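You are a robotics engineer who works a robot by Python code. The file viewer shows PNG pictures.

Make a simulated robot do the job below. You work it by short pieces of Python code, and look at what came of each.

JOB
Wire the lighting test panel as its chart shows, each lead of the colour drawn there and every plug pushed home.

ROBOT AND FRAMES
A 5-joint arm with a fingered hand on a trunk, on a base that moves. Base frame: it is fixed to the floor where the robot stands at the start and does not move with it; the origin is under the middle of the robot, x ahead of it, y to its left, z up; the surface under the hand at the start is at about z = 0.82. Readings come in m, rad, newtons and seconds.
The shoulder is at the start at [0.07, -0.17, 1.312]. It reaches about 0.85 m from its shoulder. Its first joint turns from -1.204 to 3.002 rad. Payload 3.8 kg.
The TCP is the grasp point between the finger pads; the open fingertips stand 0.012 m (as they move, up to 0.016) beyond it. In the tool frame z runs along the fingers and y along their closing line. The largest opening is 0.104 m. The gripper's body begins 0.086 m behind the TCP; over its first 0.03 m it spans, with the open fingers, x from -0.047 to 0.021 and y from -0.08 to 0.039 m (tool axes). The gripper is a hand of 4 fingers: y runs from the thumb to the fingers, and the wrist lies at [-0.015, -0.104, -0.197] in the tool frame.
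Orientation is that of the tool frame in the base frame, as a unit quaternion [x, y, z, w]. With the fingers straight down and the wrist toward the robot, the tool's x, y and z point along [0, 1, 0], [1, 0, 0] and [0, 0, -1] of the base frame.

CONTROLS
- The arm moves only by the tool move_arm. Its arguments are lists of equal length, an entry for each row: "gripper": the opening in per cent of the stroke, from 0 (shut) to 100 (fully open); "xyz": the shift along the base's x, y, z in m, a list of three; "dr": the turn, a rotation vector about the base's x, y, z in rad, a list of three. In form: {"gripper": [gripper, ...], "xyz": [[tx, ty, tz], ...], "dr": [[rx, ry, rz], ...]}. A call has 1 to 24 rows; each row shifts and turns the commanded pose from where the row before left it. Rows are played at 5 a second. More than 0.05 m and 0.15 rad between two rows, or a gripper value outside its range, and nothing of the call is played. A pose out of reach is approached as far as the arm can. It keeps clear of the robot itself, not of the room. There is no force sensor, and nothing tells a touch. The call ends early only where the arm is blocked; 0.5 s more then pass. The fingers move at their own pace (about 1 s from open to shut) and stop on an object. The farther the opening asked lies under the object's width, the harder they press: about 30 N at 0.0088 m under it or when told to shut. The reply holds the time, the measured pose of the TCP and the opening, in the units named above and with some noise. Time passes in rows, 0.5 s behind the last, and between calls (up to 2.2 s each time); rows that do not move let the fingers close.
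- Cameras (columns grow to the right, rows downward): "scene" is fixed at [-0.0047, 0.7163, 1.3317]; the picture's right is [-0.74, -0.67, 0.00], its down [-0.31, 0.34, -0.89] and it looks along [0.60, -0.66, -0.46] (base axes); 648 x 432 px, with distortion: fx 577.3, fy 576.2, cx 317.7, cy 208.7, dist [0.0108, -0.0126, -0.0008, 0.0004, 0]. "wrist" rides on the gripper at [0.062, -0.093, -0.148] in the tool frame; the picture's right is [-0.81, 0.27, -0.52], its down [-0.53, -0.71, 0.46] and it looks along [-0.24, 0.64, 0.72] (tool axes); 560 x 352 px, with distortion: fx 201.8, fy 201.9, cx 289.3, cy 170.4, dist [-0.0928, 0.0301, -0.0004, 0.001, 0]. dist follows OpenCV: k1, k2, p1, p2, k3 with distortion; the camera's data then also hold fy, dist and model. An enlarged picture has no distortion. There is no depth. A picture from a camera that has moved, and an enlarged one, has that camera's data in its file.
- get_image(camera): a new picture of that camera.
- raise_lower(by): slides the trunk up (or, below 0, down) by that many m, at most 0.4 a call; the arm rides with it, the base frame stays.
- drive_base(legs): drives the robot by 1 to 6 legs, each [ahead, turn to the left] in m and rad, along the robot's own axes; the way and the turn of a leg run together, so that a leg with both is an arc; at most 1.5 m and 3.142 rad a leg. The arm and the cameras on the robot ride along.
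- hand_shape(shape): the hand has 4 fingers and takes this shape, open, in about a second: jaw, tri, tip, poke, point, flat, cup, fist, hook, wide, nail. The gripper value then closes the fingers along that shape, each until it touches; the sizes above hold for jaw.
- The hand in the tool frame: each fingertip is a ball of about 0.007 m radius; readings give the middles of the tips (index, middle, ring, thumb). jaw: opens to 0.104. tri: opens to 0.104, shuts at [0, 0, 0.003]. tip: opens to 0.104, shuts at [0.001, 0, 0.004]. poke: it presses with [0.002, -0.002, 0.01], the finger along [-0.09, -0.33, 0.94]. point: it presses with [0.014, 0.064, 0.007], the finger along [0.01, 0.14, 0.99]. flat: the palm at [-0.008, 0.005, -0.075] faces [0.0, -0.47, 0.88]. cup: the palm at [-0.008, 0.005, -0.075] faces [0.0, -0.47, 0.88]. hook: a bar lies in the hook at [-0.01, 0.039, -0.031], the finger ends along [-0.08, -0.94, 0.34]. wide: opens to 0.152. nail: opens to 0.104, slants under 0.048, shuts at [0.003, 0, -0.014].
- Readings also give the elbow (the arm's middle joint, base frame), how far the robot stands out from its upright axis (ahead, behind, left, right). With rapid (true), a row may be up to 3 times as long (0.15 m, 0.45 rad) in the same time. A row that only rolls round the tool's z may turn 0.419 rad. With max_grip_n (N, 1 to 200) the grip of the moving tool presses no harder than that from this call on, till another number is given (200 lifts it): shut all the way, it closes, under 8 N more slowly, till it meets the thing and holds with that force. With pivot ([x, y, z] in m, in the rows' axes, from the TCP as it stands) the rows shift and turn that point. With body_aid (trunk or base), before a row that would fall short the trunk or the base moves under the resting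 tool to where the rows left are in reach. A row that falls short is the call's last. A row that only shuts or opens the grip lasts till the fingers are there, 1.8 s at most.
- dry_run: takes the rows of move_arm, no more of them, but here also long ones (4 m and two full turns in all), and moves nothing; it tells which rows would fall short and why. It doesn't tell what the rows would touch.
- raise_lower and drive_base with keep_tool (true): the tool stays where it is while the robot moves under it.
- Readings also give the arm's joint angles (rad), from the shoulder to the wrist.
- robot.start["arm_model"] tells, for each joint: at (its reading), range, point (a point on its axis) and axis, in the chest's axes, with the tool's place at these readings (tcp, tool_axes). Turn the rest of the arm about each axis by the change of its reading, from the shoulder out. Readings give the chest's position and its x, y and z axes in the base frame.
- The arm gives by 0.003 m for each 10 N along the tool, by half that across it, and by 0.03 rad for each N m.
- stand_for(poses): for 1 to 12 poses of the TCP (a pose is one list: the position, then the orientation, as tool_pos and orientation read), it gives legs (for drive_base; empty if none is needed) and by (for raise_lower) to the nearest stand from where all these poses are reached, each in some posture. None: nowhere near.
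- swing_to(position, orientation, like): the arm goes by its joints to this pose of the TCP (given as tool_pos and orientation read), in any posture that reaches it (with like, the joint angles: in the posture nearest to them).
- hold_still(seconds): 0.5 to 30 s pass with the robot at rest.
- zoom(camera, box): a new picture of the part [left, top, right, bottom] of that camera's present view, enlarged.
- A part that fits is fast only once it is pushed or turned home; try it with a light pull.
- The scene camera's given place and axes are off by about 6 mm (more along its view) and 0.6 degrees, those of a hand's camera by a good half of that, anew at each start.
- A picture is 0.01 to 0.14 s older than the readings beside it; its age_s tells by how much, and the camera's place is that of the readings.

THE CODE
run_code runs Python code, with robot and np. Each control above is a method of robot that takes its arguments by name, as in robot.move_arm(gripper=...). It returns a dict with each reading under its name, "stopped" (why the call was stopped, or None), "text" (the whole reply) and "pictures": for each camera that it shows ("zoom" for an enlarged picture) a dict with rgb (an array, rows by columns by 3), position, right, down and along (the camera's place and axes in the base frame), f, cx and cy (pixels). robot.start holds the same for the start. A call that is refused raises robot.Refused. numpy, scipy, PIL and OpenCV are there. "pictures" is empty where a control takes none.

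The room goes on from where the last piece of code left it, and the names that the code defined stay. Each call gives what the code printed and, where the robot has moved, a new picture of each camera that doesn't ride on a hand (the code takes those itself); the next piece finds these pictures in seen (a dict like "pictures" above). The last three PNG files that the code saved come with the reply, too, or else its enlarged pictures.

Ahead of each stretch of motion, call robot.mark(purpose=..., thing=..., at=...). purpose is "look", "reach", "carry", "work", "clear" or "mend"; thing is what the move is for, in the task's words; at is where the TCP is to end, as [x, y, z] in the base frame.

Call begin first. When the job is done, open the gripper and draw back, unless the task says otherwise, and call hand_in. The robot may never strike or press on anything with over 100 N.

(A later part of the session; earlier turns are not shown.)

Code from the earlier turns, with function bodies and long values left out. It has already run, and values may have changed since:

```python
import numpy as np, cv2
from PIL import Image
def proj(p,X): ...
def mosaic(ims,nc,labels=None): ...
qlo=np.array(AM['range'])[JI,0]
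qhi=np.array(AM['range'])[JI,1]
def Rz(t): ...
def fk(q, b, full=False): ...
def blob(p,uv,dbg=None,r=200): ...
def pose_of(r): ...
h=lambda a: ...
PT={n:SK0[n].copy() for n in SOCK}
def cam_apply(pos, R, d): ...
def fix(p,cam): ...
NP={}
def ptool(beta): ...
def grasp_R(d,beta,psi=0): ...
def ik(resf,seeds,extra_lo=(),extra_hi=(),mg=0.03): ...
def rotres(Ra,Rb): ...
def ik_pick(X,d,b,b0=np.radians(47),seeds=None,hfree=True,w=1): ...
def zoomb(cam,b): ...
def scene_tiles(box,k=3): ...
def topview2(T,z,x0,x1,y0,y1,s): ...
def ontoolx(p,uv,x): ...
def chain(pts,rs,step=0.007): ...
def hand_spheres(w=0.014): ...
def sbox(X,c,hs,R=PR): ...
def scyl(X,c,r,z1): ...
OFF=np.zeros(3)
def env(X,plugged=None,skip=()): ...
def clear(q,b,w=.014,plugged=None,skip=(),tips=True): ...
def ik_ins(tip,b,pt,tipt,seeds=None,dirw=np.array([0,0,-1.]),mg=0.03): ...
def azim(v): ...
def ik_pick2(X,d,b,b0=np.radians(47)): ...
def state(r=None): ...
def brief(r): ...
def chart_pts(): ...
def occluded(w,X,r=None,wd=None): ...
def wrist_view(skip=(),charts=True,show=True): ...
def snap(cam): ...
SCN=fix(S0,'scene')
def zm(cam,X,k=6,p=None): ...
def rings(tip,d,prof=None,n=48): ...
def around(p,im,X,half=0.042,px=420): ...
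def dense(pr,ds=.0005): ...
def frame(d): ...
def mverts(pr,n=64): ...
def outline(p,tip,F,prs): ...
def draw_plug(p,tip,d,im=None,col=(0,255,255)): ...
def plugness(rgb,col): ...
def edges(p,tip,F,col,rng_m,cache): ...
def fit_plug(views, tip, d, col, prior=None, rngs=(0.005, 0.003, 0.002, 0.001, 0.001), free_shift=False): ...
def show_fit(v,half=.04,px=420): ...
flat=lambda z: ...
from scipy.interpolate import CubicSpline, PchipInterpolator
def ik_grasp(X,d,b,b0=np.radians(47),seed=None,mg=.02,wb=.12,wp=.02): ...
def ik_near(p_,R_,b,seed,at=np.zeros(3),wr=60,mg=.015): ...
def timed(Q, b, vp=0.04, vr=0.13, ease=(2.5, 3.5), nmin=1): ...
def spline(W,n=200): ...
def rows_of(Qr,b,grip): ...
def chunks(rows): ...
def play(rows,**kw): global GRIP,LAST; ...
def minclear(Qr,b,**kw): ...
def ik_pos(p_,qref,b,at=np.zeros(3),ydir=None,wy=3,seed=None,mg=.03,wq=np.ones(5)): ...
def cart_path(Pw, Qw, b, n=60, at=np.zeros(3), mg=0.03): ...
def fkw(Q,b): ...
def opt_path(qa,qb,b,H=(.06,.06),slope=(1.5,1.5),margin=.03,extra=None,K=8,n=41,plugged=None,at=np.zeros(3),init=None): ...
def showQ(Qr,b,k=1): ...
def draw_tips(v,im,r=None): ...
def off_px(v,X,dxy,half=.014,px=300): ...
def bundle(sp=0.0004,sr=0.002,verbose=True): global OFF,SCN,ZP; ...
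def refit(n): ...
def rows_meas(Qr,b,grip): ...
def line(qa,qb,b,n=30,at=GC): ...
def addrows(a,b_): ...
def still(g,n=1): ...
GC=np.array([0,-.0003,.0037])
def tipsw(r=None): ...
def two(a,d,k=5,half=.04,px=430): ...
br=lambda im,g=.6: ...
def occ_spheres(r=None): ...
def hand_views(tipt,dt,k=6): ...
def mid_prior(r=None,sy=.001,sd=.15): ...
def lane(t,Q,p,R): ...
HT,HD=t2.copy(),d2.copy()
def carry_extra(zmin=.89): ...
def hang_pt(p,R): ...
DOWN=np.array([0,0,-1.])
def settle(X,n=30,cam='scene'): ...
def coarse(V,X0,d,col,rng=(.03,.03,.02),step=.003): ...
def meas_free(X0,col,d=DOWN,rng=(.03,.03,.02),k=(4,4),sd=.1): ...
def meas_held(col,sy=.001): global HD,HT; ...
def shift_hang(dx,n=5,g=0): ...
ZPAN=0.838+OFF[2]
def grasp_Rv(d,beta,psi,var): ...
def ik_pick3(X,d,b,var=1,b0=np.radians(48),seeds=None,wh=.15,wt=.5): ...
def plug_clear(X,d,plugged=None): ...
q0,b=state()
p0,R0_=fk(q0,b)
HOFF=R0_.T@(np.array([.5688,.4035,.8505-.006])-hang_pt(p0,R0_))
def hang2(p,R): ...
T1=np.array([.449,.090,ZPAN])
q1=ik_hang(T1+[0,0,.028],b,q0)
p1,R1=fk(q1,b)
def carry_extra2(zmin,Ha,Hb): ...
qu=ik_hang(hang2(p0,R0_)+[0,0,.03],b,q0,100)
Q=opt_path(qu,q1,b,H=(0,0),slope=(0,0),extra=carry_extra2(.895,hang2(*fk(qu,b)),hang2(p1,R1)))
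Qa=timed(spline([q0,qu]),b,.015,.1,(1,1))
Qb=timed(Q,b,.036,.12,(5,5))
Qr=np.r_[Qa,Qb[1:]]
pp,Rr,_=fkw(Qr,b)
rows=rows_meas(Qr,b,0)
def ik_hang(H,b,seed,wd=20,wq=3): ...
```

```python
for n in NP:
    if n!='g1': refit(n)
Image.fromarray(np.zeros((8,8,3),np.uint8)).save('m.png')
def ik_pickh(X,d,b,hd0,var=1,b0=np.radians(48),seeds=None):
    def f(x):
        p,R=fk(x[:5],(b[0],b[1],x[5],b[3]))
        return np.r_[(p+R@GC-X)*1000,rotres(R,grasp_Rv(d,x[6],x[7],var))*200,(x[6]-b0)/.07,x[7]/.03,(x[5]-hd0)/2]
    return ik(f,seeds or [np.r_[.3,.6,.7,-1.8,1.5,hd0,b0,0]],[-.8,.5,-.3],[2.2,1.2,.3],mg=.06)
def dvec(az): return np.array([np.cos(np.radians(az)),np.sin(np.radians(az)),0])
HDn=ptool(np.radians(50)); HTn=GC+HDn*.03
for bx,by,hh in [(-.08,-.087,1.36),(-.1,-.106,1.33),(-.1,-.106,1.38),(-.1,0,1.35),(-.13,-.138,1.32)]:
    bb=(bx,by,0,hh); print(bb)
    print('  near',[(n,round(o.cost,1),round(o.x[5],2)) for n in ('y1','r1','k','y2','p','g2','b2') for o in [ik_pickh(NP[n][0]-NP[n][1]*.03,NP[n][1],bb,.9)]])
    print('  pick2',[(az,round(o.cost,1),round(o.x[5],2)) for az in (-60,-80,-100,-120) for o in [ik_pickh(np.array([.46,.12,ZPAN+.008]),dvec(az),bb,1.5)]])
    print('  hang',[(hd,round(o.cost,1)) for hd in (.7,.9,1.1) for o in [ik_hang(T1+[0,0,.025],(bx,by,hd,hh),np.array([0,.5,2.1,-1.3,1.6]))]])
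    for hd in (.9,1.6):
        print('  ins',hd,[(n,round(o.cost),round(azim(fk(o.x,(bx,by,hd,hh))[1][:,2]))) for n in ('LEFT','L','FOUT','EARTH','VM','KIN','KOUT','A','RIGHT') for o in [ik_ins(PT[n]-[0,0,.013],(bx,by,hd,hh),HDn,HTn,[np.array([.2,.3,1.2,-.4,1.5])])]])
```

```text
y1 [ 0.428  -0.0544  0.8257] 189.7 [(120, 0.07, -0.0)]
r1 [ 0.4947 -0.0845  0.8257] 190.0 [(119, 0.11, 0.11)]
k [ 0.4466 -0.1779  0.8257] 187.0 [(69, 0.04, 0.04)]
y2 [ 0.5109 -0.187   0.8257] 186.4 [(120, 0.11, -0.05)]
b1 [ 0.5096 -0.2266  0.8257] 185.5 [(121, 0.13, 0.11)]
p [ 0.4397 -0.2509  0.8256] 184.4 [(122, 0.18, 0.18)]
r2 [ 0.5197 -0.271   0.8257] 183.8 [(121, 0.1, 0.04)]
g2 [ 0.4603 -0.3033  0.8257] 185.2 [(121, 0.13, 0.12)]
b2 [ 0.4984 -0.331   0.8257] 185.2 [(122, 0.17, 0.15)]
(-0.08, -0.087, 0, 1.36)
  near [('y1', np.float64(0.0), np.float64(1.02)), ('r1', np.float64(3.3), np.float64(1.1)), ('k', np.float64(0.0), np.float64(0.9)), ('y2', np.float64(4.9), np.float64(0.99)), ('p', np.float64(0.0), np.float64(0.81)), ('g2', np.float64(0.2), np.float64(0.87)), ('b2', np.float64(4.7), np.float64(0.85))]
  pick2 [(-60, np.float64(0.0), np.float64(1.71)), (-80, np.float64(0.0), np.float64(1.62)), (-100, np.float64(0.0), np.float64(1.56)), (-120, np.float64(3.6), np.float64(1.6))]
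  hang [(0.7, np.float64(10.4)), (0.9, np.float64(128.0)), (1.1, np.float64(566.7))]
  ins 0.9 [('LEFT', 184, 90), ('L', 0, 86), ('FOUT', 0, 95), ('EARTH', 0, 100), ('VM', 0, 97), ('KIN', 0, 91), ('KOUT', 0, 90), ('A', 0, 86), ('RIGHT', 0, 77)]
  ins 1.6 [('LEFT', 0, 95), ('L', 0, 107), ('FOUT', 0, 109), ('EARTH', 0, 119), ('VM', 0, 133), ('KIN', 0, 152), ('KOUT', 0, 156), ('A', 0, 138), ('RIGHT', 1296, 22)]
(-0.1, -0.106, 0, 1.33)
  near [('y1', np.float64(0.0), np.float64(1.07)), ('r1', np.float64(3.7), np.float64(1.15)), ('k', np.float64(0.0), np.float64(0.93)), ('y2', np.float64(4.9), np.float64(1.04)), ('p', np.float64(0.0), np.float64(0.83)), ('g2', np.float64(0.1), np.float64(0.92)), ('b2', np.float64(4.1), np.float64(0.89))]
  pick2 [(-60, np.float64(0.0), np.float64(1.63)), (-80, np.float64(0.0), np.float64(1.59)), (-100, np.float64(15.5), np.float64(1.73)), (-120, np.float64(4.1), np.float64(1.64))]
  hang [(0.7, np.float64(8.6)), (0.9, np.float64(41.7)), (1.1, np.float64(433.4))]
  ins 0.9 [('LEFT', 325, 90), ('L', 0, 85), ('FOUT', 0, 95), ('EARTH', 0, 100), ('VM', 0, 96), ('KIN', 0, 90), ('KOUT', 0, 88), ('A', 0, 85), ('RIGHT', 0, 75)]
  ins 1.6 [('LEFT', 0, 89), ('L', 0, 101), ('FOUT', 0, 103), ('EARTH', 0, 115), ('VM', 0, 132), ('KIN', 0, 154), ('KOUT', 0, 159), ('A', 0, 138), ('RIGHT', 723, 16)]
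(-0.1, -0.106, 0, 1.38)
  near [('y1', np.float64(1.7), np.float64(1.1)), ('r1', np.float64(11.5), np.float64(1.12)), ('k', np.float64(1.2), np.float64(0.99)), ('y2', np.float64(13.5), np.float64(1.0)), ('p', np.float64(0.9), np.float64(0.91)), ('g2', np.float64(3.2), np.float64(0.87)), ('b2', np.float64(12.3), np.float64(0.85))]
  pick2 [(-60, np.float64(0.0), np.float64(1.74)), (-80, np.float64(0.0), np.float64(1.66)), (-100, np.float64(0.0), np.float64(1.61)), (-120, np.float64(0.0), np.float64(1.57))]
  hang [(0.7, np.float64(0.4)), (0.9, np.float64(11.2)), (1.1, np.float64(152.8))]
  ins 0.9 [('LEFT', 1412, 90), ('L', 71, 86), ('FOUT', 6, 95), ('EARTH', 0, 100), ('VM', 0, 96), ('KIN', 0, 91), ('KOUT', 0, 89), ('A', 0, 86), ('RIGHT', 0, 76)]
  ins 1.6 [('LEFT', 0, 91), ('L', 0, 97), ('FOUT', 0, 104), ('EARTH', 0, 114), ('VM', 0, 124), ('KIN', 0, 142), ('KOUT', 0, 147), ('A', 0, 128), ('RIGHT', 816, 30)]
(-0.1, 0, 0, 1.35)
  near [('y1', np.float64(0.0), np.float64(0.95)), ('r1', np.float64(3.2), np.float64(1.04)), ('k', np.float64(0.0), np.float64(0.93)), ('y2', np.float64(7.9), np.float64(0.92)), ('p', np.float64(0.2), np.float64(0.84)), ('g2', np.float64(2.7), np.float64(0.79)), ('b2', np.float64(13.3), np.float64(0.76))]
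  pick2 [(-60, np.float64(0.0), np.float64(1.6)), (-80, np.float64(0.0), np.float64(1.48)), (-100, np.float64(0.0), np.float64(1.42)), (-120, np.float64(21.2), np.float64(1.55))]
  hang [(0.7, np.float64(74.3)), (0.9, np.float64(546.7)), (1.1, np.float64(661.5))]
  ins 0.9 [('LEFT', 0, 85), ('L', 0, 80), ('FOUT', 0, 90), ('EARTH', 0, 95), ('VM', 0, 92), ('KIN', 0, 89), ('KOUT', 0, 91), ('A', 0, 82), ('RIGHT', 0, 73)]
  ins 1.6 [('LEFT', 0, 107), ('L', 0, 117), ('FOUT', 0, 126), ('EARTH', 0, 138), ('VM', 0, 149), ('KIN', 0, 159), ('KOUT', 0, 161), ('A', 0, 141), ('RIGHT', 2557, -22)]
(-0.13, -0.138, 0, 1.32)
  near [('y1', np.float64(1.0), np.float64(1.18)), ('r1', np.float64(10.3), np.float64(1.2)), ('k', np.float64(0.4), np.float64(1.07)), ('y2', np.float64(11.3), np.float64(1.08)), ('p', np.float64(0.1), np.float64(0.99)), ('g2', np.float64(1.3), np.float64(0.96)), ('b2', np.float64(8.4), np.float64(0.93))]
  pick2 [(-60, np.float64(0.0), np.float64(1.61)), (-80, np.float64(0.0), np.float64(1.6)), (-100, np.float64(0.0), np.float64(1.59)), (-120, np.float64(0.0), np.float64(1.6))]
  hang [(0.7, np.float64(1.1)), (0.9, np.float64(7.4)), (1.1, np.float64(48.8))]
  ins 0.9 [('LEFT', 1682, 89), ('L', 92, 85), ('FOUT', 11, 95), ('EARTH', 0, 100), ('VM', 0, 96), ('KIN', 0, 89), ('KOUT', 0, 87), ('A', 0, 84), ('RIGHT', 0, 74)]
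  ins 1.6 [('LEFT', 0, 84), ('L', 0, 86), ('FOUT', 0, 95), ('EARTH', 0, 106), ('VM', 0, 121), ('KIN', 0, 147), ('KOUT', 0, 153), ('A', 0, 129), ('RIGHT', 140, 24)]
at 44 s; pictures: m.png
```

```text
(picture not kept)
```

```python
for bb in [(-.08,-.087,.7,1.36),(-.08,-.087,.62,1.36),(-.08,-.087,.7,1.38),(-.06,-.07,.65,1.38),(-.06,-.07,.6,1.41),(-.04,-.05,.55,1.41),(0,0,.45,1.41)]:
    o=ik_hang(T1+[0,0,.025],bb,np.array([0,.5,2.1,-1.3,1.6])); p,R=fk(o.x,bb)
    print(bb,'hang',round(o.cost,1),o.x.round(2),(R@HD).round(2),round(azim(R[:,2])),end=' | ')
    o=ik_ins(PT['L']-[0,0,.0132],bb,HD,HT,[np.array([.4,.1,1,-.3,1.3])]); print('L',round(o.cost,1),o.x.round(2),round(azim(fk(o.x,bb)[1][:,2])))
    print('      pick2',[(az,round(o.cost,1),round(o.x[5],2)) for az in (-100,-120) for o in [ik_pickh(np.array([.46,.12,ZPAN+.008]),dvec(az),bb,1.5,seeds=[np.r_[s,1.55,.85,0] for s in ([.3,.6,.7,-1.8,1.5],[-.1,.6,1.3,-1.8,1.3])])]])
```

```text
(-0.08, -0.087, 0.7, 1.36) hang 10.4 [-0.13  0.61  2.39 -1.06  1.84] [ 0.18  0.08 -0.98] 71 | L 0.7 [ 0.84 -0.02  0.19  0.03  1.2 ] 85
      pick2 [(-100, np.float64(0.0), np.float64(1.56)), (-120, np.float64(3.6), np.float64(1.6))]
(-0.08, -0.087, 0.62, 1.36) hang 7.2 [-0.01  0.32  2.4  -1.22  1.53] [ 0.13  0.04 -0.99] 68 | L 76.0 [ 0.85 -0.09  0.19  0.02  1.15] 85
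      pick2 [(-100, np.float64(0.0), np.float64(1.56)), (-120, np.float64(3.6), np.float64(1.6))]
(-0.08, -0.087, 0.7, 1.38) hang 5.2 [-0.14  0.55  2.39 -1.11  1.78] [ 0.12  0.05 -0.99] 71 | L 89.3 [ 0.81 -0.02  0.19  0.05  1.2 ] 85
      pick2 [(-100, np.float64(0.0), np.float64(1.58)), (-120, np.float64(0.0), np.float64(1.51))]
(-0.06, -0.07, 0.65, 1.38) hang 11.1 [-0.2   0.54  2.39 -0.96  1.75] [ 0.18  0.09 -0.98] 72 | L 0.0 [ 0.76 -0.07  0.25  0.04  1.16] 85
      pick2 [(-100, np.float64(0.0), np.float64(1.56)), (-120, np.float64(4.8), np.float64(1.59))]
(-0.06, -0.07, 0.6, 1.41) hang 2.5 [-0.16  0.28  2.38 -1.11  1.51] [ 0.07  0.02 -1.  ] 71 | L 327.4 [ 0.76 -0.11  0.19  0.09  1.13] 85
      pick2 [(-100, np.float64(0.0), np.float64(1.6)), (-120, np.float64(0.0), np.float64(1.51))]
(-0.04, -0.05, 0.55, 1.41) hang 8.4 [-0.23  0.26  2.4  -0.95  1.47] [ 0.14  0.06 -0.99] 69 | L 60.0 [ 0.74 -0.15  0.19  0.12  1.09] 84
      pick2 [(-100, np.float64(0.0), np.float64(1.59)), (-120, np.float64(0.4), np.float64(1.45))]
(0, 0, 0.45, 1.41) hang 25.4 [-0.39  0.28  2.41 -0.65  1.47] [ 0.26  0.14 -0.95] 66 | L 0.0 [ 0.42 -0.23  0.73 -0.12  0.98] 81
      pick2 [(-100, np.float64(0.0), np.float64(1.57)), (-120, np.float64(8.3), np.float64(1.35))]
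at 44 s; pictures: none, as the robot has not moved
```

```python
q0,b=state(); p0,R0_=fk(q0,b); b2=np.array([b[0],b[1],.46,b[3]])
o=ik_hang(T1+[0,0,.05],b2,np.array([-.3,.3,2.3,-1.0,1.4]),wd=8); q1=o.x; print(o.cost,q1,fk(q1,b2)[1]@HD)
p1,R1=fk(q1,b); qu=ik_hang(hang2(p0,R0_)+[0,0,.035],b,q0,100,.1).x
Q=opt_path(qu,q1,b,H=(0,0),slope=(0,0),extra=carry_extra2(.89,hang2(*fk(qu,b)),hang2(p1,R1)))
Qa=timed(spline([q0,qu]),b,.015,.1,(1,1)); Qb=timed(Q,b,.036,.12,(5,5)); Qr=np.r_[Qa,Qb[1:]]
pp,Rr,_=fkw(Qr,b); print(hang2(pp,Rr)[::2]); showQ(Qr,b,3)
rows=rows_meas(Qr,b,0); dr=robot.dry_run(**chunks(rows)[0])['text']; print(len(Qr),dr)
```

```text
7.072605842553956 [-0.3511  0.3677  2.3742 -0.5243  1.5623] [ 0.3487  0.2176 -0.9116]
[[0.5688 0.4035 0.8445]
 [0.5692 0.4046 0.8624]
 [0.5688 0.4035 0.8795]
 [0.5647 0.3997 0.889 ]
 [0.5447 0.3803 0.9051]
 [0.4906 0.3279 0.8995]
 [0.4353 0.2773 0.8932]
 [0.4011 0.2491 0.8905]
 [0.3898 0.2406 0.8893]]
[[ 0.591  0.365  1.12   0.333  0.104  1.75  -0.953  1.221]
 [ 0.578  0.364  1.144  0.371  0.086  1.833 -1.149  1.309]
 [ 0.572  0.356  1.167  0.327  0.098  1.914 -1.091  1.339]
 [ 0.526  0.3    1.177  0.032  0.177  2.145 -0.794  1.458]
 [ 0.464  0.243  1.174 -0.256  0.31   2.322 -0.583  1.539]
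 [ 0.441  0.226  1.172 -0.351  0.368  2.374 -0.524  1.562]]
17 every row is in reach
fingertips at the last pose, as now bent (base frame): [[0.451, 0.233, 1.173], [0.439, 0.169, 1.18], [0.441, 0.158, 1.165], [0.43, 0.23, 1.168]]
at 44 s; pictures: scene
```

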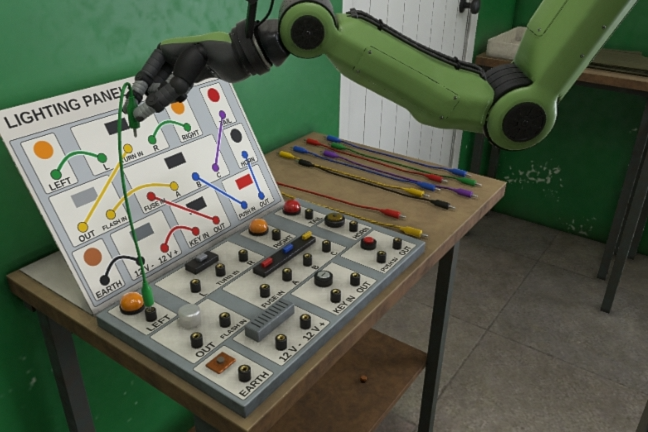

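```python
robot.mark(purpose='carry',thing='first green lead, loose plug to a free patch of the panel',at=[float(x) for x in fk(q1,b2)[0]])
play(rows)
LAST=robot.drive_base(legs=[[0,-0.36]]); brief(LAST); print(LAST['fingertips'])
Hh=hang2(*pose_of(LAST)); print(Hh,settle(Hh))
tf,df,V=meas_free(Hh,'g'); print(tf-T1)
Image.fromarray(mosaic([show_fit(v,px=350) for v in V]+[snap('wrist')['rgb']],3)).save('m.png')
```

```text
t 47.4 stop None p [0.4415 0.2272 1.1714] w 0.003 q [-0.349  0.356  2.368 -0.518  1.552] b [-0.0005  0.0002  0.815   1.4118] model err [ 0.7 -0.6  0.5] [-0.1 -0.8  1.3]
t 49.2 stop None p [0.4939 0.0566 1.1715] w 0.003 q [-0.349  0.36   2.368 -0.518  1.553] b [-0.0002  0.0003  0.4543  1.4118] model err [ 0.7 -0.6  0.6] [0.5 0.6 0.6]
[[0.0008, 0.0101, 0.0052], [-0.0078, -0.0026, -0.0579], [-0.0249, -0.0036, -0.0652], [0.0012, -0.0123, 0.0034]]
[0.451  0.0877 0.8887] -1
coarse [0.481  0.0577 0.8987] 4.5
free [0.481  0.0577 0.8987] [ 0.  0. -1.] [(0, 0.0, 0.0), (0, 0.0, 0.0)]
[ 0.032  -0.0323  0.0593]
at 59 s; pictures: scene, m.png
```

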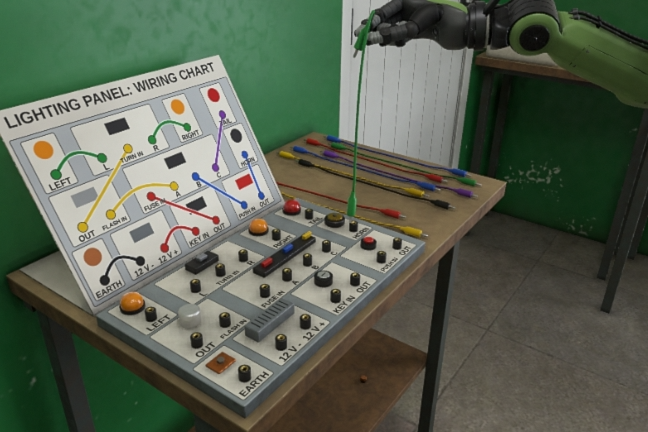

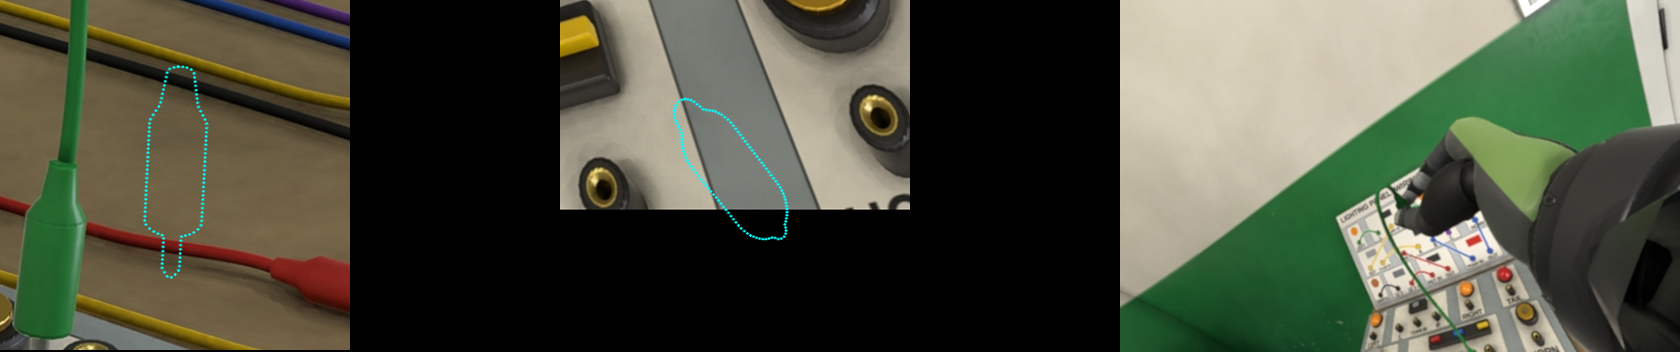

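```python
v=zm('scene',Hh+[0,0,.026],4); X0,s=coarse([v],Hh,DOWN,'g',(.04,.04,0)); v=zm('scene',X0+[0,0,.026],6)
tf,df,info=fit_plug([v],X0,DOWN,'g',lambda t,dd:np.r_[(dd-DOWN)/.05,(t[2]-Hh[2])/.002]); print(tf,df,info)
w=snap('wrist'); vw=zm('wrist',tf+[0,0,.10],3,w); im=vw['rgb'].copy()
o_=SCN['position']; rd=(tf-o_)/np.linalg.norm(tf-o_)
for k,c in ((-.02,(255,0,0)),(0,(0,255,255)),(.02,(255,0,255))):
    pts=proj(vw,np.array([tf+rd*k+[0,0,z] for z in np.linspace(.03,.16,14)]))
    for q in pts: cv2.circle(im,tuple(q.astype(int).tolist()),2,c,-1)
V2=meas_held('g')
Image.fromarray(mosaic([show_fit(v,px=350),im]+[show_fit(x,px=350) for x in V2],2)).save('m.png')
```

```text
[0.4871 0.0832 0.8915] [ 0.0164  0.0582 -0.9982] [(118, 0.12, -0.12)]
held [-0.0256 -0.0008  0.0252] [-0.8115 -0.0206  0.584 ] beta 54.3 out 1.4 s 33.7 [(89, 0.1, 0.08), (53, 0.27, 0.27)]
at 61 s; pictures: m.png
```

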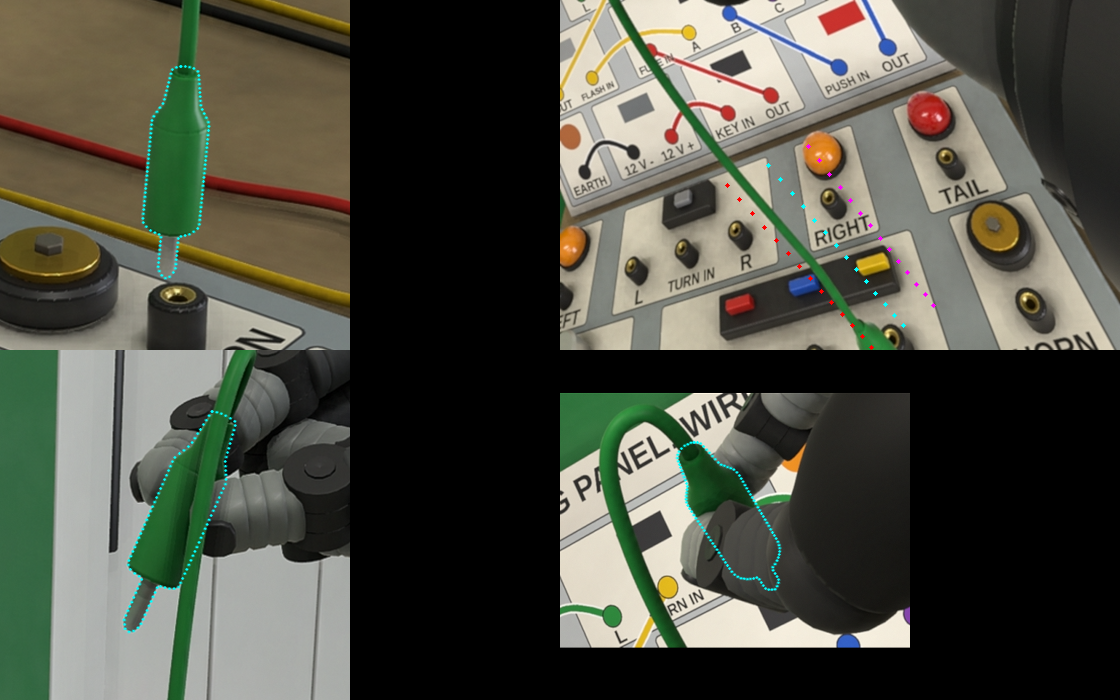

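```python
tf=tf-.018*rd; T1=np.array([.451,.092,ZPAN])
def plan_shift(dx,n=6,wd=30):
    q0,b=state(); p0,R0_=fk(q0,b); H0=hang_pt(p0,R0_); dw=R0_@HD; Qr=[q0]
    for k in range(1,n+1):
        def f(x):
            p,R=fk(x,b); return np.r_[(hang_pt(p,R)-H0-dx*k/n)*1000,(R@HD-dw)*wd,(x-Qr[-1])*3]
        Qr.append(ik(f,[Qr[-1]],mg=.05).x)
    return np.array(Qr),b
Qr,b=plan_shift(T1+[0,0,.005]-tf,6); showQ(Qr,b)
play(rows_of(Qr,b,0)); print(settle(T1+[0,0,.03],16))
v=zm('scene',T1+[0,0,.03],6); X0,s=coarse([v],T1+[0,0,.005],DOWN,'g',(.02,.02,0))
tf,df,info=fit_plug([v],X0,DOWN,'g',lambda t,dd:np.r_[(dd-DOWN)/.05,(t[2]-T1[2]-.005)/.0005]); print(tf-T1,df,info)
w=snap('wrist'); vw=zm('wrist',tf+[0,0,.05],4,w)
Image.fromarray(mosaic([show_fit(v,.06,px=350),draw_plug(vw,tf,df)],2)).save('m.png')
```

```text
[[ 0.493  0.057  1.171 -0.349  0.36   2.368 -0.518  1.553]
 [ 0.489  0.057  1.162 -0.372  0.348  2.351 -0.479  1.538]
 [ 0.485  0.056  1.152 -0.393  0.335  2.333 -0.439  1.521]
 [ 0.481  0.056  1.143 -0.414  0.319  2.314 -0.401  1.503]
 [ 0.476  0.055  1.134 -0.434  0.302  2.295 -0.363  1.486]
 [ 0.472  0.054  1.124 -0.452  0.284  2.275 -0.325  1.467]
 [ 0.467  0.054  1.115 -0.471  0.265  2.255 -0.289  1.449]]
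t 62.2 stop None p [0.4663 0.053  1.1139] w 0.003 q [-0.475  0.264  2.251 -0.279  1.449] b [-0.0007 -0.0001  0.4549  1.4118] model err [ 0.9 -0.2  0.4] [ 0.7 -0.9  0.6]
7
[ 0.0078 -0.0026  0.0049] [ 0.0886 -0.0148 -0.996 ] [(126, 0.08, 0.02)]
at 64 s; pictures: scene, m.png
```

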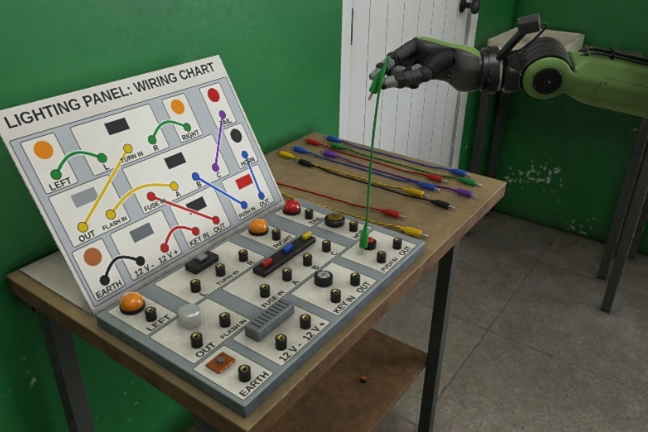

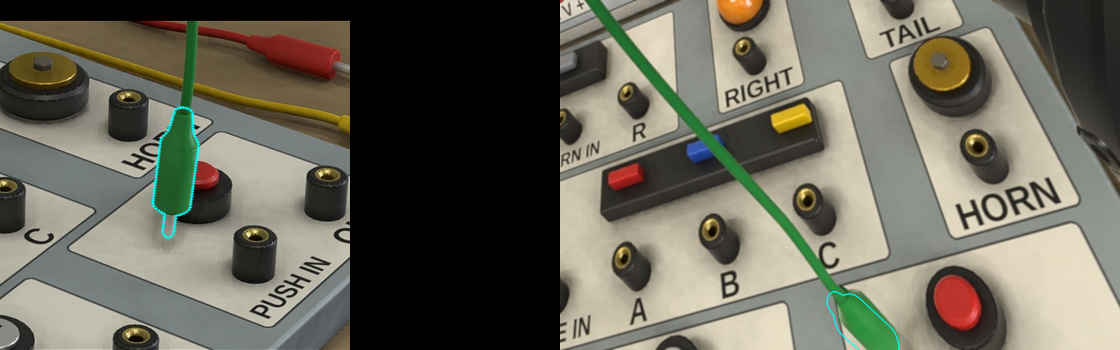

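```python
def lay_path(T,tip_end,az0,slack=(.013,.023,.02),n=40):
    q0,b=state(); p0,R0_=fk(q0,b)
    q1=ik_ins(tip_end,b,HD,HT,[np.array([.3,.1,1.1,-.3,1.3])]).x; p1,R1=fk(q1,b)
    e=p1-T; r1=np.linalg.norm(e); ph1=np.arccos(e[2]/r1); az1=azim(e); r0=p0[2]-T[2]; off=p0-T-[0,0,r0]
    t=np.linspace(0,1,n); ph=PchipInterpolator([0,.05,.2,1],[0,.005,.16*ph1,ph1])(t)
    r=PchipInterpolator([0,.05,.2,.45,.72,1],[r0,r0-.007,r0-slack[0],r0-slack[1],min(r0-slack[2],r1) if r1<r0 else r0-slack[2],r1])(t); f=ph/ph1
    az=np.radians(az0+((az1-az0+180)%360-180)*f**1.5)
    Pp=T+r[:,None]*np.stack([np.sin(ph)*np.cos(az),np.sin(ph)*np.sin(az),np.cos(ph)],1)+off*((1-f)**1.5)[:,None]
    Q=[q0]; d0=R0_@HD
    for k in range(1,n):
        dw=d0+(DOWN-d0)*min(1,f[k]*1.3); dw/=np.linalg.norm(dw)
        def g(x):
            p,R=fk(x,b); return np.r_[(p-Pp[k])*1000,(R@HD-dw)*(15+60*f[k]),(x-Q[-1])*10]
        Q.append(ik(g,[Q[-1]],mg=.04).x)
    Q[-1]=q1; Q=np.array(Q); return CubicSpline(t,Q)(np.linspace(0,1,240)),b,r1
Tt=np.array([.459,.089,ZPAN])
Q,b,r1=lay_path(Tt,PT['L']+[0,0,.03],85); Qr=timed(Q,b,[.018,.028,.028,.025],.1,(2,3)); showQ(Qr,b); print(r1,minclear(Qr,b))
rows=rows_meas(Qr,b,0); dr=robot.dry_run(**chunks(rows)[0])['text']; print(dr)
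```

```text
[[ 0.465  0.053  1.114 -0.475  0.264  2.251 -0.279  1.449]
 [ 0.465  0.054  1.109 -0.475  0.25   2.241 -0.276  1.442]
 [ 0.466  0.066  1.104 -0.458  0.126  2.226 -0.292  1.366]
 [ 0.468  0.088  1.101 -0.426 -0.034  2.22  -0.348  1.24 ]
 [ 0.469  0.11   1.096 -0.39  -0.162  2.205 -0.405  1.112]
 [ 0.472  0.133  1.089 -0.351 -0.254  2.17  -0.444  1.002]
 [ 0.476  0.156  1.078 -0.307 -0.315  2.115 -0.469  0.918]
 [ 0.481  0.181  1.065 -0.254 -0.348  2.047 -0.494  0.857]
 [ 0.488  0.204  1.053 -0.193 -0.361  1.972 -0.524  0.815]
 [ 0.496  0.227  1.039 -0.126 -0.36   1.886 -0.551  0.79 ]
 [ 0.506  0.247  1.023 -0.055 -0.348  1.788 -0.57   0.782]
 [ 0.517  0.266  1.005  0.018 -0.331  1.676 -0.576  0.785]
 [ 0.529  0.281  0.987  0.092 -0.312  1.554 -0.569  0.797]
 [ 0.542  0.295  0.968  0.157 -0.294  1.415 -0.503  0.818]
 [ 0.556  0.306  0.949  0.224 -0.275  1.261 -0.414  0.843]
 [ 0.567  0.314  0.933  0.285 -0.258  1.121 -0.334  0.866]
 [ 0.574  0.318  0.923  0.324 -0.248  1.03  -0.279  0.881]
 [ 0.576  0.319  0.92   0.338 -0.244  0.997 -0.259  0.886]]
0.27004045453249037 (17, 18, (0.0555, 'TURN', [-0.028, 0.026, -0.036]))
would fall short: row 3, 4, 5, 6, 7, 8, 9, 10, 11, 12, 13, 14, 15, 17 (row 3: the arm would meet the robot's body; short by 0.005 m and 0.017 rad; no clear posture reaches the last pose from here; with body_aid the robot looks for a place from which the rows are in reach)
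fingertips at the last pose, as now bent (base frame): [[0.588, 0.322, 0.919], [0.566, 0.268, 0.948], [0.562, 0.253, 0.938], [0.566, 0.324, 0.919]]
at 64 s; pictures: scene
```

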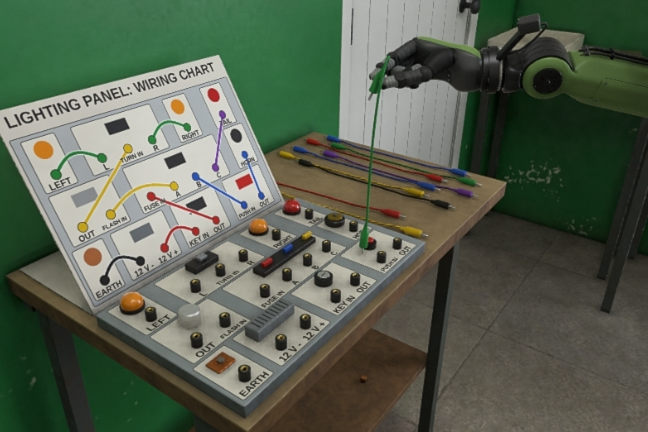

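```python
import re
def dry(Qr,b):
    rows=rows_meas(np.array(Qr),b,0); return robot.dry_run(**rows)['text']
q0,b=state()
for q1_,q4_ in [(-.45,2.2),(-.3,2.1),(-.15,1.9),(0,1.7),(.15,1.4),(.3,1.1),(.5,.8)]:
    q2s=np.arange(.2,-.39,-.04); Qr=[q0]+[np.array([q1_,q2,q4_,-.45,1.1]) for q2 in q2s]
    t=dry(Qr,b); m=re.search(r'row (\d+)',t); print(q1_,q4_, 'ok' if 'every row' in t else round(q2s[int(m.group(1))-1],2), t[:130].replace('\n',' '))
Image.fromarray(np.zeros((8,8,3),np.uint8)).save('m.png')
```

```text
-0.45 2.2 -0.04 would fall short: row 7, 8, 9, 10, 11, 12, 13, 14, 15 (row 7: the arm would meet the robot's body; short by 0.006 m and 0.035 rad;
-0.3 2.1 -0.2 would fall short: row 11, 12, 13, 14, 15 (row 11: the arm would meet the robot's body; short by 0.006 m and 0.035 rad; no clear po
-0.15 1.9 -0.2 would fall short: row 11, 12, 13, 14, 15 (row 11: the arm would meet the robot's body; short by 0.008 m and 0.017 rad; no clear po
0 1.7 -0.2 would fall short: row 11, 12, 13, 14, 15 (row 11: the arm would meet the robot's body; short by 0.011 m and 0.017 rad; no clear po
0.15 1.4 -0.2 would fall short: row 11, 12, 13, 14, 15 (row 11: the arm would meet the robot's body; short by 0.017 m and 0.035 rad; the last po
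0.3 1.1 -0.2 would fall short: row 11, 12, 13, 14, 15 (row 11: the arm would meet the robot's body; short by 0.025 m and 0.035 rad; the last po
0.5 0.8 0.2 would fall short: row 1, 12, 13, 14, 15 (row 1: the arm can't take that pose from this posture; short by 0.202 m and 0.419 rad; no
at 64 s; pictures: scene, m.png
```

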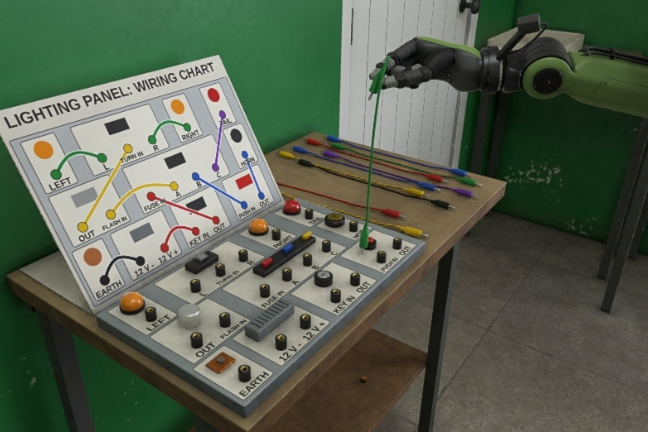

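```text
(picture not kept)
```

```python
def selfpen(x): return np.maximum(0,(-.13+np.maximum(0,-x[...,0]-.28)*1.0)-x[...,1])
q0,b=state(); p0,R0_=fk(q0,b); d0=R0_@HD
Pp=PchipInterpolator([0,.25,1],[p0,p0+[0,.006,-.012],np.array([.471,.103,1.066])])(np.linspace(0,1,12)); Q=[q0]
for P_ in Pp[1:]:
    def g(x):
        p,R=fk(x,b); return np.r_[(p-P_)*1000,(R@HD-d0)*15,(x-Q[-1])*10,selfpen(x)*1000]
    Q.append(ik(g,[Q[-1]],mg=.04).x)
Qr=timed(spline(Q),b,.016,.1,(1.5,1.5)); showQ(Qr,b); t=dry(Qr,b); print(t)
if 'every row' in t:
    play(rows_meas(Qr,b,0)); v1=zm('scene',Tt+[0,.02,.04],4)
    Image.fromarray(v1['rgb']).save('m.png')
```

```text
[[ 0.465  0.053  1.114 -0.475  0.264  2.251 -0.279  1.449]
 [ 0.465  0.055  1.109 -0.474  0.235  2.24  -0.277  1.435]
 [ 0.466  0.064  1.096 -0.465  0.141  2.202 -0.262  1.373]
 [ 0.467  0.075  1.085 -0.45   0.052  2.161 -0.243  1.31 ]
 [ 0.469  0.081  1.079 -0.426  0.016  2.185 -0.362  1.243]
 [ 0.47   0.087  1.075 -0.395 -0.015  2.227 -0.531  1.205]
 [ 0.471  0.098  1.069 -0.347 -0.063  2.243 -0.688  1.158]
 [ 0.472  0.103  1.066 -0.331 -0.079  2.239 -0.725  1.141]]
would fall short: row 6, 7 (row 6: the arm would meet the robot's body; short by 0.013 m and 0.087 rad; another posture of the arm reaches the last pose; with body_aid the robot looks for a place from which the rows are in reach)
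fingertips at the last pose, as now bent (base frame): [[0.484, 0.103, 1.066], [0.449, 0.053, 1.089], [0.442, 0.041, 1.077], [0.463, 0.11, 1.066]]
at 64 s; pictures: scene
```

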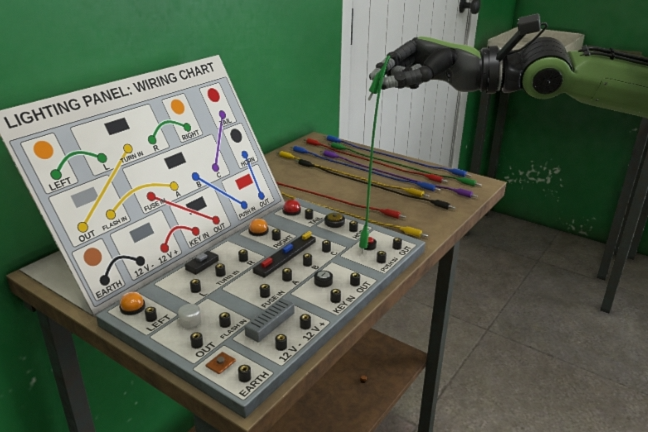

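```python
def selfpen(x): return np.maximum(0,np.minimum(.03,-.13+np.maximum(0,-x[...,0]-.24)*1.6)-x[...,1])
Pp=PchipInterpolator([0,.25,1],[p0,p0+[0,.006,-.012],np.array([.472,.092,1.068])])(np.linspace(0,1,12)); Q=[q0]
for P_ in Pp[1:]:
    def g(x):
        p,R=fk(x,b); return np.r_[(p-P_)*1000,(R@HD-d0)*15,(x-Q[-1])*10,selfpen(x)*1000]
    Q.append(ik(g,[Q[-1]],mg=.04).x)
Qr=timed(spline([Q[0],Q[3],Q[-1]]),b,.016,.1,(1.5,1.5)); showQ(Qr,b); t=dry(Qr,b); print(t)
if 'every row' in t:
    robot.mark(purpose='carry',thing='first green lead, laying its loose plug down, held plug to socket L',at=[.576,.319,.92])
    play(rows_meas(Qr,b,0)); v1=zm('scene',Tt+[0,.02,.04],4)
    Image.fromarray(v1['rgb']).save('m.png')
```

```text
[[ 0.465  0.053  1.114 -0.475  0.264  2.251 -0.279  1.449]
 [ 0.465  0.055  1.109 -0.474  0.233  2.24  -0.276  1.432]
 [ 0.466  0.063  1.096 -0.465  0.151  2.202 -0.261  1.375]
 [ 0.47   0.071  1.083 -0.446  0.091  2.152 -0.229  1.306]
 [ 0.475  0.079  1.072 -0.422  0.043  2.098 -0.191  1.232]
 [ 0.476  0.082  1.068 -0.414  0.028  2.079 -0.178  1.207]]
every row is in reach
fingertips at the last pose, as now bent (base frame): [[0.488, 0.083, 1.071], [0.45, 0.031, 1.078], [0.447, 0.02, 1.064], [0.467, 0.09, 1.066]]
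t 65.1 stop None p [0.4765 0.0825 1.0691] w 0.003 q [-0.414  0.023  2.082 -0.182  1.203] b [-0.0005 -0.0002  0.4549  1.4118] model err [ 0.3 -0.5  0.2] [ 0.6 -2.3  0.7]
at 65 s; pictures: scene, m.png
```

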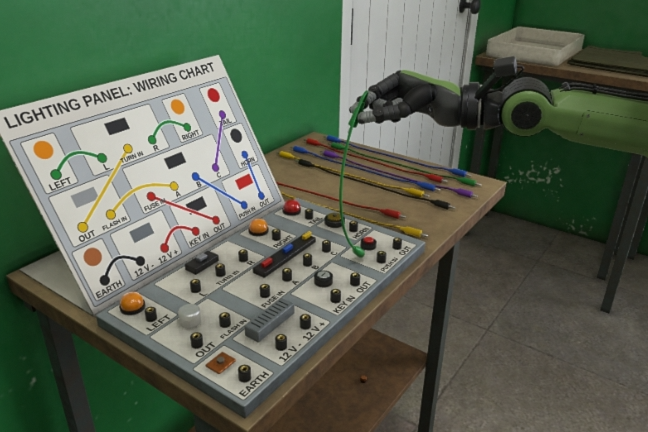

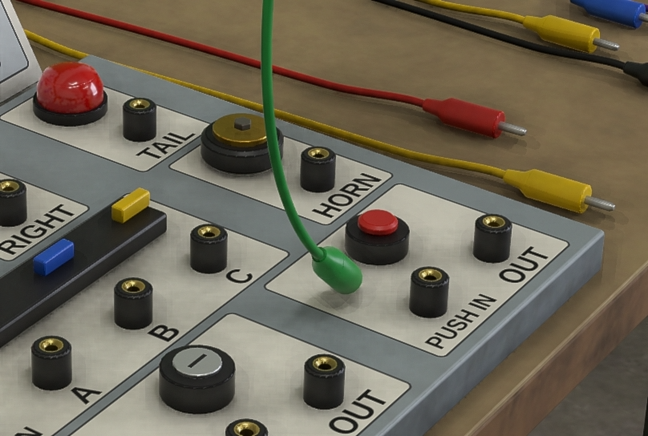

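```python
LAST=robot.drive_base(legs=[[0,0.24]]); brief(LAST)
def arc_path(T,tip_end,rmid,n=30):
    q0,b=state(); p0,R0_=fk(q0,b)
    q1=ik_ins(tip_end,b,HD,HT,[np.array([.3,.1,1.1,-.3,1.3])]).x; p1,R1=fk(q1,b)
    t=np.linspace(0,1,n); Pp=p0+t[:,None]*(p1-p0)-T; r=PchipInterpolator([0,.45,1],[np.linalg.norm(p0-T),rmid,np.linalg.norm(p1-T)])(t); Pp=T+Pp/np.linalg.norm(Pp,axis=1)[:,None]*r[:,None]
    Q=[q0]; d0=R0_@HD
    for k in range(1,n):
        dw=d0+(DOWN-d0)*min(1,t[k]*1.3); dw/=np.linalg.norm(dw)
        def g(x):
            p,R=fk(x,b); return np.r_[(p-Pp[k])*1000,(R@HD-dw)*(15+60*t[k]),(x-Q[-1])*10,selfpen(x)*1000]
        Q.append(ik(g,[Q[-1]],mg=.04).x)
    Q[-1]=q1; return CubicSpline(t,np.array(Q))(np.linspace(0,1,240)),b
Q,b=arc_path(Tt,PT['L']+[0,0,.03],.25); Qr=timed(Q,b,.026,.1,(2,3)); showQ(Qr,b,2); t=dry(Qr,b); print(t,minclear(Qr,b))
v1=zm('scene',Tt+[0,.02,.04],4); ims=[v1['rgb']]
if 'every row' in t:
    play(rows_meas(Qr,b,0)); ims=[zm('scene',np.array([.52,.22,.89]),2.3)['rgb'],snap('wrist')['rgb']]
Image.fromarray(mosaic(ims,2)).save('m.png')
```

```text
t 66.5 stop None p [0.4452 0.1928 1.0684] w 0.003 q [-0.415  0.023  2.084 -0.183  1.203] b [-0.0004 -0.0003  0.6914  1.4118] model err [ 1.9  0.7 -0.9] [ 1.2 -0.3 -0.1]
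[[ 0.448  0.195  1.067 -0.398  0.03   2.07  -0.189  1.199]
 [ 0.466  0.22   1.053 -0.3   -0.013  2.019 -0.325  1.165]
 [ 0.494  0.249  1.028 -0.168 -0.027  1.892 -0.418  1.139]
 [ 0.52   0.274  0.998 -0.043 -0.026  1.734 -0.481  1.128]
 [ 0.546  0.295  0.965  0.083 -0.022  1.545 -0.515  1.123]
 [ 0.568  0.313  0.932  0.187 -0.017  1.31  -0.399  1.127]
 [ 0.576  0.319  0.92   0.227 -0.015  1.211 -0.338  1.129]]
every row is in reach
fingertips at the last pose, as now bent (base frame): [[0.586, 0.322, 0.918], [0.567, 0.267, 0.948], [0.563, 0.252, 0.938], [0.564, 0.322, 0.919]] (13, 14, (0.0557, 'switch', [-0.028, 0.026, -0.036]))
t 69.6 stop None p [0.5768 0.3176 0.9203] w 0.0024 q [ 0.22  -0.016  1.22  -0.342  1.126] b [-0.0003  0.      0.6909  1.4118] model err [ 2.3 -0.   0.9] [ 0.1 -1.1 -1.2]
at 70 s; pictures: scene, m.png
```

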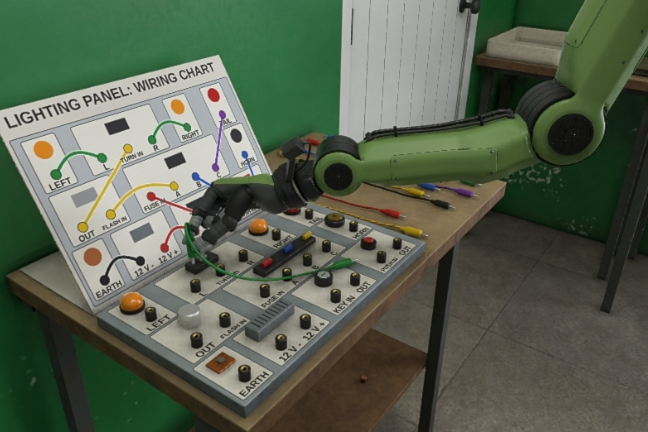

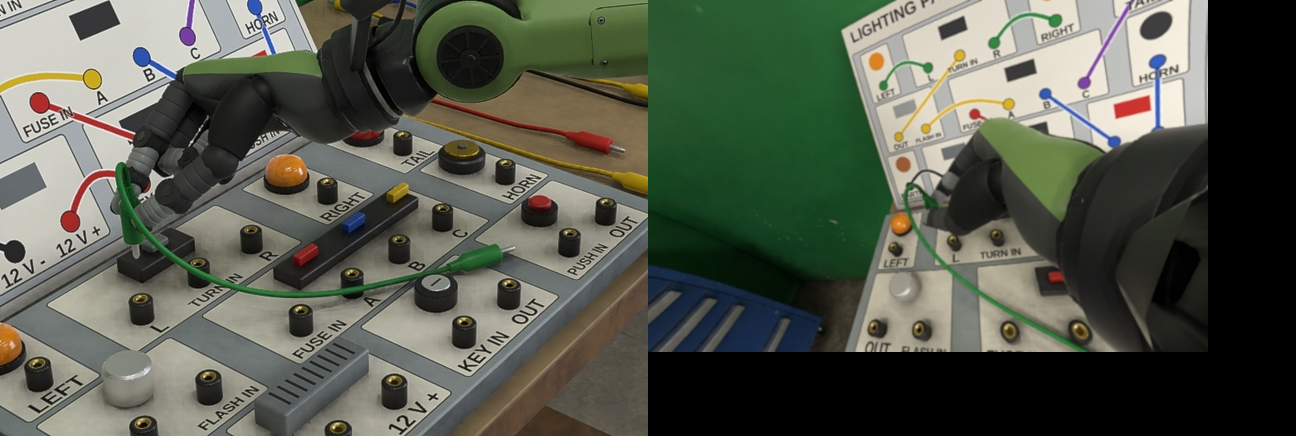

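```python
w=wrist_view(charts=True,show=False); bundle()
V2=meas_held('g'); p,R=pose_of(LAST); print('tip-L',p+R@HT-PT['L'],'dir',R@HD)
def mark_pt(v,im,X,c=(255,0,255)):
    u=proj(v,X); cv2.drawMarker(im,tuple(np.round(u).astype(int).tolist()),c,cv2.MARKER_CROSS,9,1); return im
Image.fromarray(mosaic([show_fit(x,.045,px=520) for x in V2],2)).save('m.png')
```

```text
['LEFT 0.5', 'L 0.5', 'FUSE 0.3', 'FLASH 0.4', 'FOUT 0.5', 'cH 0.6', 'cL 0.6', 'cE 1.0', 'cS 1.0', 'cF 0.9']
scene [ 0.0053 -0.0019  0.0027 -0.0115  0.0003 -0.0078] [0.0014 0.0009 0.0012 0.0008 0.0014 0.0007]
wrist [ 0.001   0.0001 -0.0055 -0.001  -0.0022  0.009 ] [0.0004 0.0005 0.0005 0.0014 0.0013 0.0014]
maxres [0.7 0.9 0.4 0.5 0.8 0.7 0.2 0.9] cost 13.0
A [0.501  0.215  0.8546] [0.0006 0.0005 0.0005] ZP 0.8259099114165112
held [-0.0267 -0.0005  0.0251] [-0.8296 -0.0158  0.5581] beta 56.1 out 1.8 s 34.4 [(82, 0.08, 0.06), (51, 0.14, 0.12)]
tip-L [ 0.0006 -0.0018  0.0293] dir [ 0.0022 -0.0341 -0.9994]
at 70 s; pictures: m.png
```

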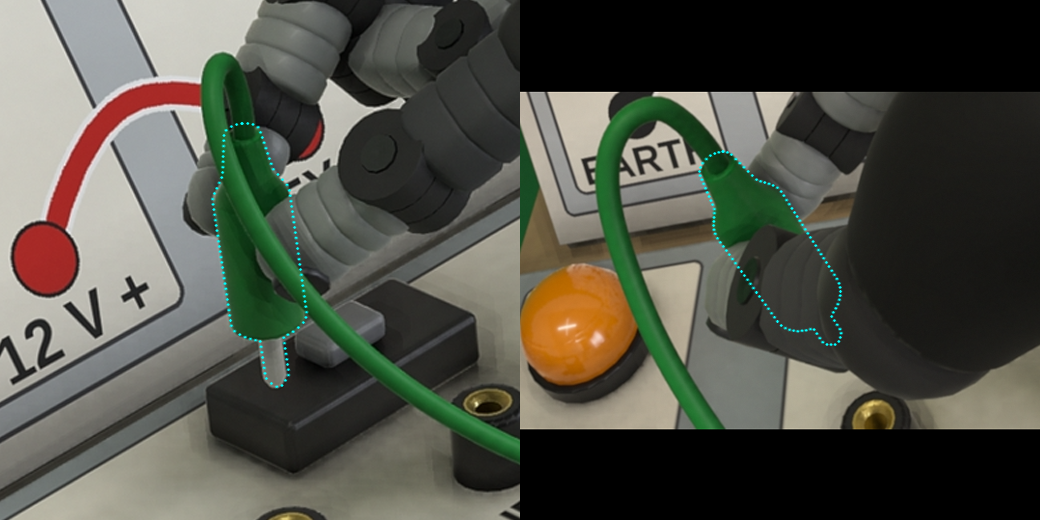

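```python
def go_tip(tip,vp=.012,g=0,ease=(1.2,2),nmin=1,**kw):
    q0,b=state(); o=ik_ins(tip,b,HD,HT,[q0],mg=.01)
    if o.cost>.5: print('IK cost',o.cost)
    Qr=timed(line(q0,o.x,b,12,HT),b,vp,.05,ease,nmin); return play(rows_meas(Qr,b,g),**kw)
def check(n,col,px=400,half=.04):
    V=meas_held(col); p,R=pose_of(LAST); e=p+R@HT-PT[n]; print('tip-'+n,(e*1000).round(1),'dir',(R@HD).round(3),'tips',LAST['fingertips'][0],LAST['fingertips'][3])
    Image.fromarray(mosaic([show_fit(x,half,px=px) for x in V],2)).save('m.png'); return e
robot.mark(purpose='carry',thing='green plug to socket L',at=[.577,.319,.877])
go_tip(PT['L']+[0,0,.003]); e=check('L','g')
```

```text
t 71.0 stop None p [0.5752 0.3174 0.8948] w 0.0024 q [ 0.246 -0.016  1.072 -0.197  1.155] b [-0.0004 -0.0001  0.6909  1.4118] model err [ 0.4 -1.3  0.3] [-1.8  1.3 -0.7]
held [-0.0283  0.0028  0.0266] [-0.8316  0.0087  0.5553] beta 56.3 out 2.3 s 36.5 [(80, 0.07, 0.03), (42, 0.33, 0.29)]
tip-L [ 2.4 -0.9  2. ] dir [ 0.024 -0.008 -1.   ] tips [0.0008, 0.0101, 0.0052] [0.0008, -0.0114, 0.0036]
at 71 s; pictures: scene, m.png
```

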